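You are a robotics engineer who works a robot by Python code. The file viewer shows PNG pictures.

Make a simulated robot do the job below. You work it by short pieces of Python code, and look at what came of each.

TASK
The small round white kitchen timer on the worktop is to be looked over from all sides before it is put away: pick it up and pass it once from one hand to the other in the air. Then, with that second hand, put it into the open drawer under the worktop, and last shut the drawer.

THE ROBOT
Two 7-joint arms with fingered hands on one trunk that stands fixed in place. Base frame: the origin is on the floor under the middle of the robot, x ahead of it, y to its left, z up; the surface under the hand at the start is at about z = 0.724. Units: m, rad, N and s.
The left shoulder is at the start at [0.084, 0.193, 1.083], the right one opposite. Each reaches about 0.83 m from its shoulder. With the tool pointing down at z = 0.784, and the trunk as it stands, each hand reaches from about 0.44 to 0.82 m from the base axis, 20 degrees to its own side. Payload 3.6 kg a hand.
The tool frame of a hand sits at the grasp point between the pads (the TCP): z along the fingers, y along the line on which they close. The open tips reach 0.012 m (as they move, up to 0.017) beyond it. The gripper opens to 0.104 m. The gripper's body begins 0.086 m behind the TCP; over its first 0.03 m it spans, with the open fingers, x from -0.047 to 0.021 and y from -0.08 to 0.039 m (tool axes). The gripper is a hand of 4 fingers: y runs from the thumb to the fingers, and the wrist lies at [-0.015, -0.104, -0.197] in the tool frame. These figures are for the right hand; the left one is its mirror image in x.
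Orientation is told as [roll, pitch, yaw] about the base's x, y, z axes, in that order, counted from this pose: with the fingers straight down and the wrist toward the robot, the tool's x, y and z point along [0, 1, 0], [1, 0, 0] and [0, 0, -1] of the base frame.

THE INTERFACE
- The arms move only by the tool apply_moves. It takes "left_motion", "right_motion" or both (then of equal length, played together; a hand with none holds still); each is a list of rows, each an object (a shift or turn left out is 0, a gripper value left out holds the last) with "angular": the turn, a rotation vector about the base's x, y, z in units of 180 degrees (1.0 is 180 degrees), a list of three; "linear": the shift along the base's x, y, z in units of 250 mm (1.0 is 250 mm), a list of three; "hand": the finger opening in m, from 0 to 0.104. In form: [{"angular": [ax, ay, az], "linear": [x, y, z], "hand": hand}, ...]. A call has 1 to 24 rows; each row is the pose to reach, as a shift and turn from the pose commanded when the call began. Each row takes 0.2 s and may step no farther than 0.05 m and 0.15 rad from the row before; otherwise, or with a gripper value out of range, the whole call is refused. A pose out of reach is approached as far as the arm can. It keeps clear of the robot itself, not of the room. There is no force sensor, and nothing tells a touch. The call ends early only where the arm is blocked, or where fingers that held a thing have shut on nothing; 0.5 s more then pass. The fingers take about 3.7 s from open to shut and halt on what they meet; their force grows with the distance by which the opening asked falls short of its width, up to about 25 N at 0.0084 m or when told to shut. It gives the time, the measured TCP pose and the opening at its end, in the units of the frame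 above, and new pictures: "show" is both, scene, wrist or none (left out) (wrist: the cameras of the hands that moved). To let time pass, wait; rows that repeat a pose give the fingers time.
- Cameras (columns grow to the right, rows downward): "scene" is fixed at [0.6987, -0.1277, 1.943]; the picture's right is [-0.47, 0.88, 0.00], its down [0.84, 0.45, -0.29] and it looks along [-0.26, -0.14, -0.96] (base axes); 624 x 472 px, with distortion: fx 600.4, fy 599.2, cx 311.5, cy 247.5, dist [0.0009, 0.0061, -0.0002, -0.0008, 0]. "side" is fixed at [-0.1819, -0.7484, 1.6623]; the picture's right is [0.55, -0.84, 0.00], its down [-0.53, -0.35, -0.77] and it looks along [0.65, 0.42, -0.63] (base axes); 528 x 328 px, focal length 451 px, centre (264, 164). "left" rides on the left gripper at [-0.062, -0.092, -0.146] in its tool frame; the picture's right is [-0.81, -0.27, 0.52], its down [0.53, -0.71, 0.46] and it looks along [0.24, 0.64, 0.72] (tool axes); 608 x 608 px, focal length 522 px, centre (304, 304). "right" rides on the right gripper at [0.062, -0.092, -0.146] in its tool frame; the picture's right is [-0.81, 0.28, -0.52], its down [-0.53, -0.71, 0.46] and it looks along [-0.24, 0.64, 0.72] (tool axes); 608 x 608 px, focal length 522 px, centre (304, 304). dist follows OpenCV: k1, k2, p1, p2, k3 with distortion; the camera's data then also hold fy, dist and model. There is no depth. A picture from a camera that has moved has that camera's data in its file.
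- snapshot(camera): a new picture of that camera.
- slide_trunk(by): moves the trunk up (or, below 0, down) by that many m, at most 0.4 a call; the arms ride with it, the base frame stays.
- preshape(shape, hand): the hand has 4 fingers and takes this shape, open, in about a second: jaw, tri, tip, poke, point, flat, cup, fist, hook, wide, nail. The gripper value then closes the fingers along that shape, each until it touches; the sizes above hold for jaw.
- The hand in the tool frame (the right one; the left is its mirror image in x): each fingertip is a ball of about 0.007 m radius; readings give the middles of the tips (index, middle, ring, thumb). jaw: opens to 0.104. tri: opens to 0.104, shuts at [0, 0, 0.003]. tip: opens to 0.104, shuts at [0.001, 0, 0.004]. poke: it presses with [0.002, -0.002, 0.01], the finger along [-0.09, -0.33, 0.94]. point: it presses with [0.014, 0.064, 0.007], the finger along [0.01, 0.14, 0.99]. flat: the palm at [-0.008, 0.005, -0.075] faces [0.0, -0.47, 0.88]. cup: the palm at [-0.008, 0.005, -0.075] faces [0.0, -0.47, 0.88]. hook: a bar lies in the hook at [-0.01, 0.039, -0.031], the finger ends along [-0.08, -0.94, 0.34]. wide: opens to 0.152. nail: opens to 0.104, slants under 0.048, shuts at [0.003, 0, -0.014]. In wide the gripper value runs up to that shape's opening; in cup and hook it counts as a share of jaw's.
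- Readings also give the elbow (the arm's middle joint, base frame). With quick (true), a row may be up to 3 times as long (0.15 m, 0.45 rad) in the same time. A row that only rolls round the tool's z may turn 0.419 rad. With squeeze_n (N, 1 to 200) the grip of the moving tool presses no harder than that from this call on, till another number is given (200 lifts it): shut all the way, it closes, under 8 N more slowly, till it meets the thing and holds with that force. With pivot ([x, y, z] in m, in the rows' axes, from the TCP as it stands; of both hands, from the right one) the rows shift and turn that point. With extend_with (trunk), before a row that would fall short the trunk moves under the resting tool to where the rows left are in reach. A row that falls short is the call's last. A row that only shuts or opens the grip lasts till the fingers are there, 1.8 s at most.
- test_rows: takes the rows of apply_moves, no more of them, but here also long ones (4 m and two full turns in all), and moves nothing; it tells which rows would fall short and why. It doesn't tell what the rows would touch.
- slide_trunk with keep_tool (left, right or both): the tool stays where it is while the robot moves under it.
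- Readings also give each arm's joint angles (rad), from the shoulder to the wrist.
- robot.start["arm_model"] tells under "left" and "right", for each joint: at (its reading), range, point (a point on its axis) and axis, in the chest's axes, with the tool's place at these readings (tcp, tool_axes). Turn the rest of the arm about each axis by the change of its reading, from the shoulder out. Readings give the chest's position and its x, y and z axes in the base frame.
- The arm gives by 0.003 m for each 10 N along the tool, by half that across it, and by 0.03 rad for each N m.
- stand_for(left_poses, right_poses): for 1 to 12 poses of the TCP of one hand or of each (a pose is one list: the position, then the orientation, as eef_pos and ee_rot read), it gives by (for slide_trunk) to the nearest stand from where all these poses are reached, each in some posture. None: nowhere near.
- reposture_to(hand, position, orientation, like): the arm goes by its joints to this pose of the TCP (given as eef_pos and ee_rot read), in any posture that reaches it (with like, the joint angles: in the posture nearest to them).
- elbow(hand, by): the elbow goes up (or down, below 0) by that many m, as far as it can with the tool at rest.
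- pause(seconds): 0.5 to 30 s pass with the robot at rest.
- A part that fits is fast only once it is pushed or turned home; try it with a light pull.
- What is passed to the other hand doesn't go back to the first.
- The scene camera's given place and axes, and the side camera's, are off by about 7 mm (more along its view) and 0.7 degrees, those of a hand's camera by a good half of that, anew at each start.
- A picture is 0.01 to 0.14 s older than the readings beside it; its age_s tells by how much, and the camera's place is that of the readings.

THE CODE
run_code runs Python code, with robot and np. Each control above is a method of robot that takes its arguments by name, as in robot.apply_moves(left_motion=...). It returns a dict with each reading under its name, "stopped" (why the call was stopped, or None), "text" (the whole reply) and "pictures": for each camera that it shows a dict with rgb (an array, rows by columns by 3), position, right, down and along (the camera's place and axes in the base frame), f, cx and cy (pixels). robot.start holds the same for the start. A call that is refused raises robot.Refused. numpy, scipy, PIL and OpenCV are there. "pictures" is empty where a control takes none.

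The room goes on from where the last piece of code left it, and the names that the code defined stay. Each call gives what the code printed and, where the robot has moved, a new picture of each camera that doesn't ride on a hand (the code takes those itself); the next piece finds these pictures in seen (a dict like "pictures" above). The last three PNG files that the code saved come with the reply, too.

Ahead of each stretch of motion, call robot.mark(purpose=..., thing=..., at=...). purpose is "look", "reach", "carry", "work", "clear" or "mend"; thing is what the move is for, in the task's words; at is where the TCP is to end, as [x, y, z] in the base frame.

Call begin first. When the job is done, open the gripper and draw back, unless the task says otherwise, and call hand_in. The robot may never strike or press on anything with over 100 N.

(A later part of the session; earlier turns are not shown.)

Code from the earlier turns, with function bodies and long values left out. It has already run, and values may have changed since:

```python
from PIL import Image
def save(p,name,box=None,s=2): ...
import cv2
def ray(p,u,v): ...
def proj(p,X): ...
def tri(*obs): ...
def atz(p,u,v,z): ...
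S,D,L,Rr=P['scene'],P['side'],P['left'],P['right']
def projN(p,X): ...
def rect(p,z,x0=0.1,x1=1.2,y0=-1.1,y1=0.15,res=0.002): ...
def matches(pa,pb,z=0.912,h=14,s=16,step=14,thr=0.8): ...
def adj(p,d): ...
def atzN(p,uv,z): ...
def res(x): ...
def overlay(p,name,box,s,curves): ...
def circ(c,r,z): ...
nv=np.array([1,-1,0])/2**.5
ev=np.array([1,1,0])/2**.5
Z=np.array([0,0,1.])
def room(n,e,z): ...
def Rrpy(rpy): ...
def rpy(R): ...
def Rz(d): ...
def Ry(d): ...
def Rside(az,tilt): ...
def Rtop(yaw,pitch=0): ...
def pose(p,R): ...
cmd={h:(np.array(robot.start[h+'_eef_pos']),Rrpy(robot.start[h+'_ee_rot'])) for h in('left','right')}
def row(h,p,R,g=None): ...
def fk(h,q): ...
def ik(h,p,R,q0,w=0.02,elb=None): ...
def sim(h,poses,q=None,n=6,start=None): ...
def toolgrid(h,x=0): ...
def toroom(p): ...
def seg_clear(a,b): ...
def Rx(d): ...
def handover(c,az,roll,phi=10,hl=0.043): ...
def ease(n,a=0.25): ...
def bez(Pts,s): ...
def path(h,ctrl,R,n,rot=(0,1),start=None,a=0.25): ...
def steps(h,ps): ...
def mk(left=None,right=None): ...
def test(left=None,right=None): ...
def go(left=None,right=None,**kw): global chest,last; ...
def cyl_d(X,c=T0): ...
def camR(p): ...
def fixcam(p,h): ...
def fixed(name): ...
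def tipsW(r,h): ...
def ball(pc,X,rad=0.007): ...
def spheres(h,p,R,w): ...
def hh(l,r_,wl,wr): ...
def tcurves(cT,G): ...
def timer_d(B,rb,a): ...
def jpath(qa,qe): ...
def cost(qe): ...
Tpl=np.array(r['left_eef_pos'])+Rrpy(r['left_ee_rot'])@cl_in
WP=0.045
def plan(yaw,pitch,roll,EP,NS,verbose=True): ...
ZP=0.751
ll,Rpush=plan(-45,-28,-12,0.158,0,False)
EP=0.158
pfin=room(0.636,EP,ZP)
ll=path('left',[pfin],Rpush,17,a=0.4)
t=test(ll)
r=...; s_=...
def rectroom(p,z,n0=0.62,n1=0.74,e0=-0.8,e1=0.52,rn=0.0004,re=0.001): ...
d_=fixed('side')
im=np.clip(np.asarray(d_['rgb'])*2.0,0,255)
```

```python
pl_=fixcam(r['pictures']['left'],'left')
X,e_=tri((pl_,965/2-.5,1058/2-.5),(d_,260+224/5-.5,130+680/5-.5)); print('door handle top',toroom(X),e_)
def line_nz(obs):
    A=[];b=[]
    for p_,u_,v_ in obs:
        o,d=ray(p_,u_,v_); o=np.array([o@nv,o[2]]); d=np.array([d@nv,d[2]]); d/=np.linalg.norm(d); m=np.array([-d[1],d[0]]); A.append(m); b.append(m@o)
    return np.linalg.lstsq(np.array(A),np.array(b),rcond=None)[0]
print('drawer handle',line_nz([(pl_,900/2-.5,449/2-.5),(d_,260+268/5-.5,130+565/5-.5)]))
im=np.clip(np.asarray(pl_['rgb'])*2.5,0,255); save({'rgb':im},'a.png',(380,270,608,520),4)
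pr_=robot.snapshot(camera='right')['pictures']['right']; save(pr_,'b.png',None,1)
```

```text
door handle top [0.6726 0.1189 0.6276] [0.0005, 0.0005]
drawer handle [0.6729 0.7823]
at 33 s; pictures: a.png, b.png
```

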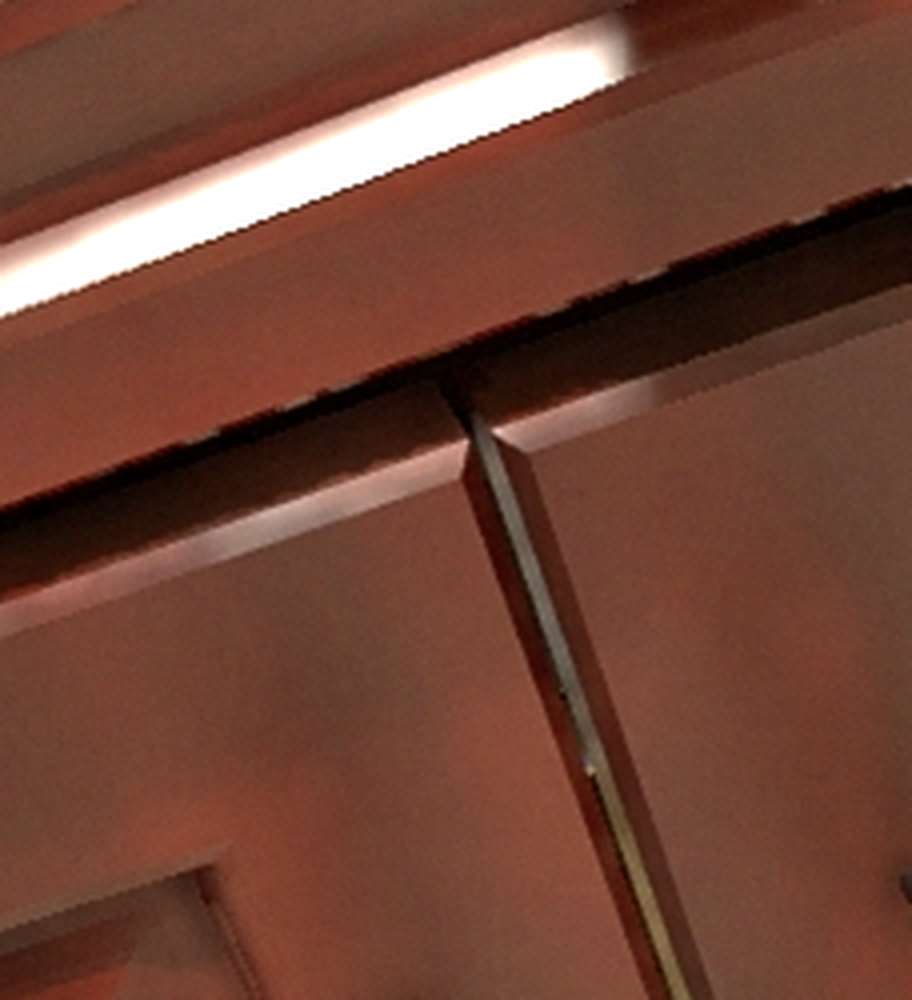

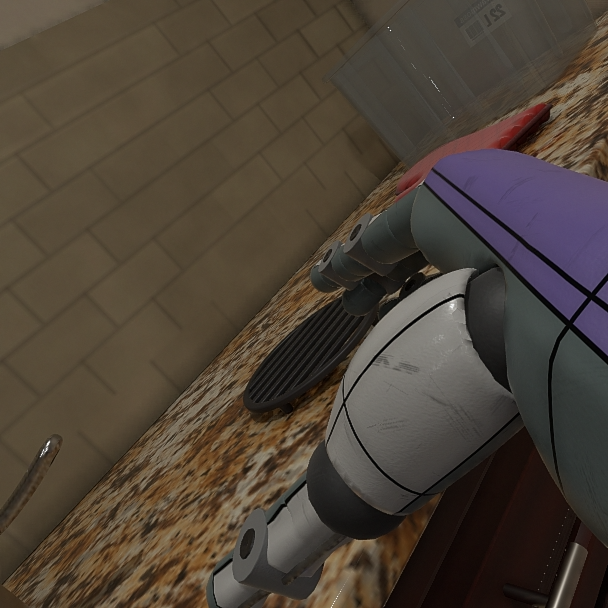

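```python
pend_l=room(0.48,0.25,0.79)
ll=path('left',[room(0.56,0.17,0.755),pend_l],Rpush,11,a=0.4)
ll=[(a,b,WP if i<1 else 0.104) for i,(a,b) in enumerate(ll)]
t=test(ll); print(t,steps('left',ll))
if t==['every row is in reach']:
    robot.mark(purpose='clear',thing='drawer',at=[float(a) for a in pend_l])
    r=go(ll,show='wrist'); s3=fixed('scene')
    Image.fromarray(np.vstack([rectroom(s_,0.78),rectroom(s3,0.78)])).save('a.png'); save(r['pictures']['left'],'b.png',None,1)
    Image.fromarray(np.hstack([S['rgb'],s3['rgb']]).astype(np.uint8)).save('c.png')
```

```text
['every row is in reach'] (np.float64(0.0254), 0.0)
clock: 35.7
left_eef_pos: [0.5152, -0.1635, 0.7911]
left_ee_rot: [-0.232, -0.477, -0.677]
left_gripper_width: 0.0985
left_shape: jaw
left_fingertips: [[-0.0053, 0.0556, 0.0036], [0.0105, 0.0587, 0.0034], [0.0267, 0.0604, 0.0003], [0.0005, -0.0593, 0.0017]]
left_joint angles: [1.721, 0.367, -1.627, 1.794, 0.133, -0.644, 1.379]
left_elbow: [0.3561, 0.2769, 0.9542]
right_eef_pos: [0.4764, -0.3852, 1.0224]
right_ee_rot: [1.398, -0.205, -2.091]
right_gripper_width: 0.0986
right_shape: jaw
right_fingertips: [[0.0055, 0.0587, 0.0027], [-0.0117, 0.0601, 0.0038], [-0.0279, 0.0607, 0.0005], [0.0004, -0.0585, 0.002]]
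right_joint angles: [0.841, 0.278, -0.136, 2.368, -1.134, -1.656, 1.916]
right_elbow: [0.1867, -0.2717, 0.8007]
left joints allow a turn about the tool's z of: [3.316, -1.571]
trunk travel left (down, up): [-0.313, 0.223]
chest position: [0.0678, 0.0007, 1.0952]
chest axes: [[0.8331, -0.0001, -0.5531], [0.0, 1.0, -0.0001], [0.5531, 0.0001, 0.8331]]
at 36 s; pictures: scene, side, a.png, b.png, c.png
```

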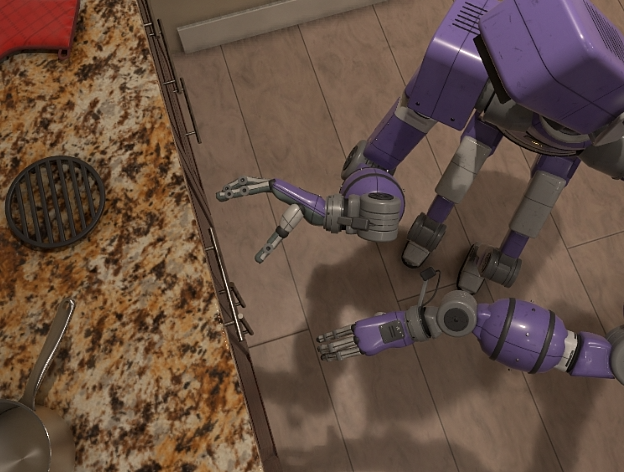

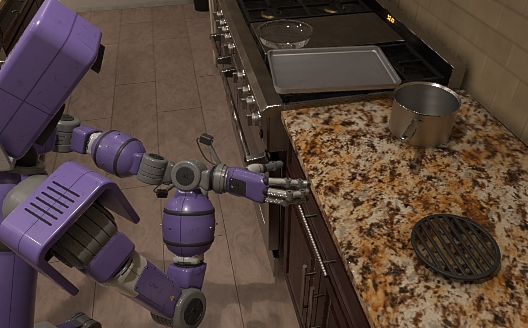

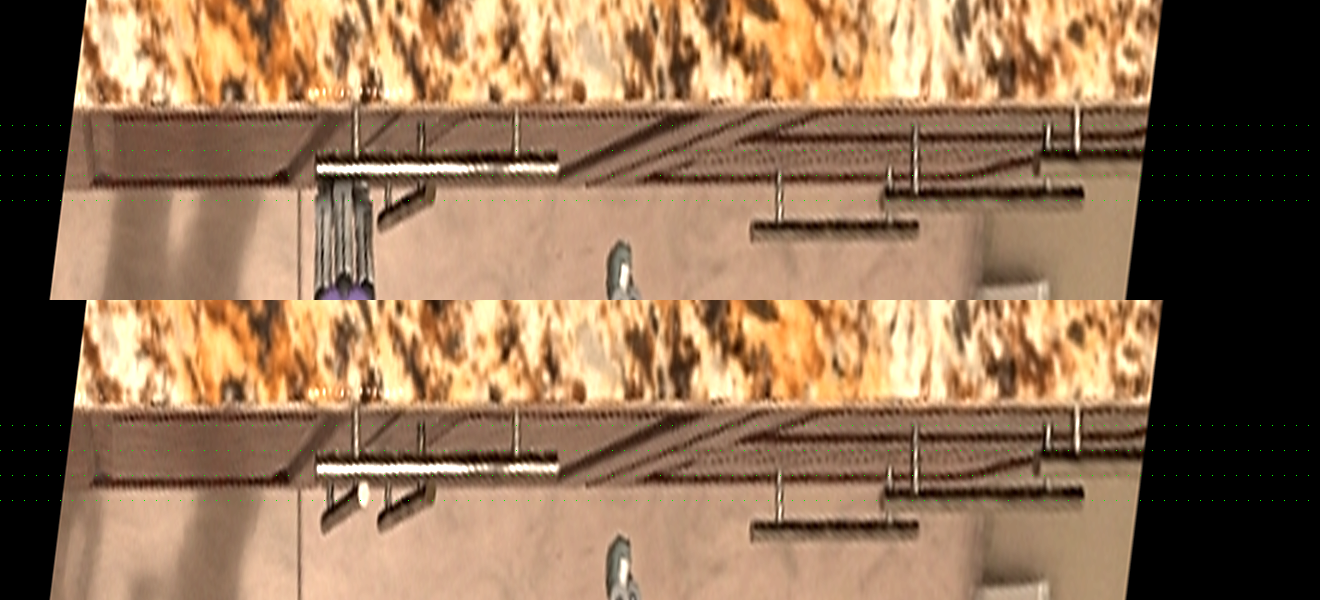

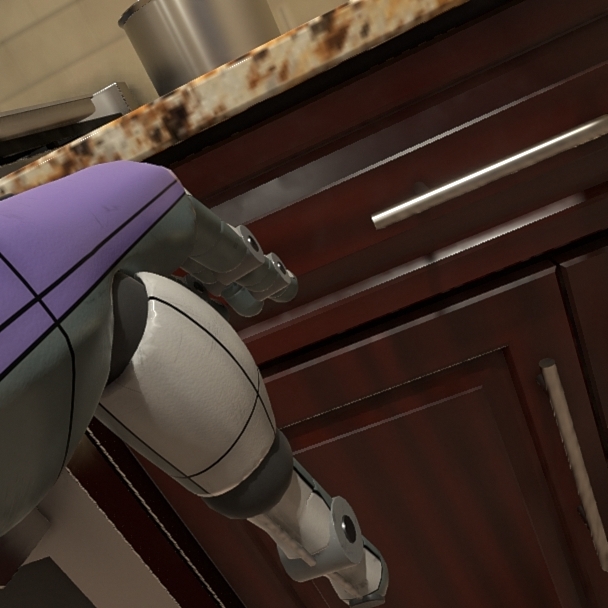

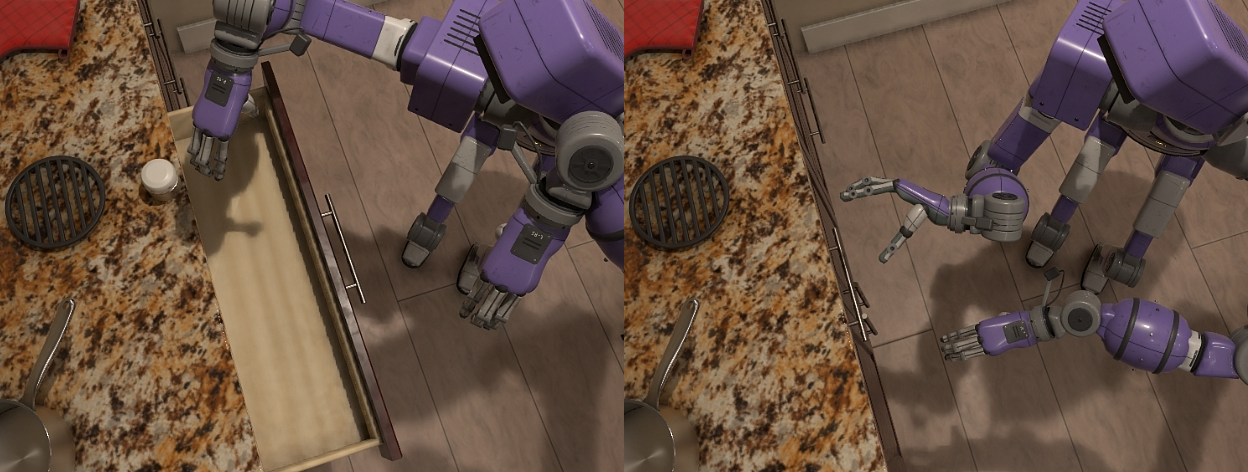

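Request:
hand_in()

```text
Handed in.
```

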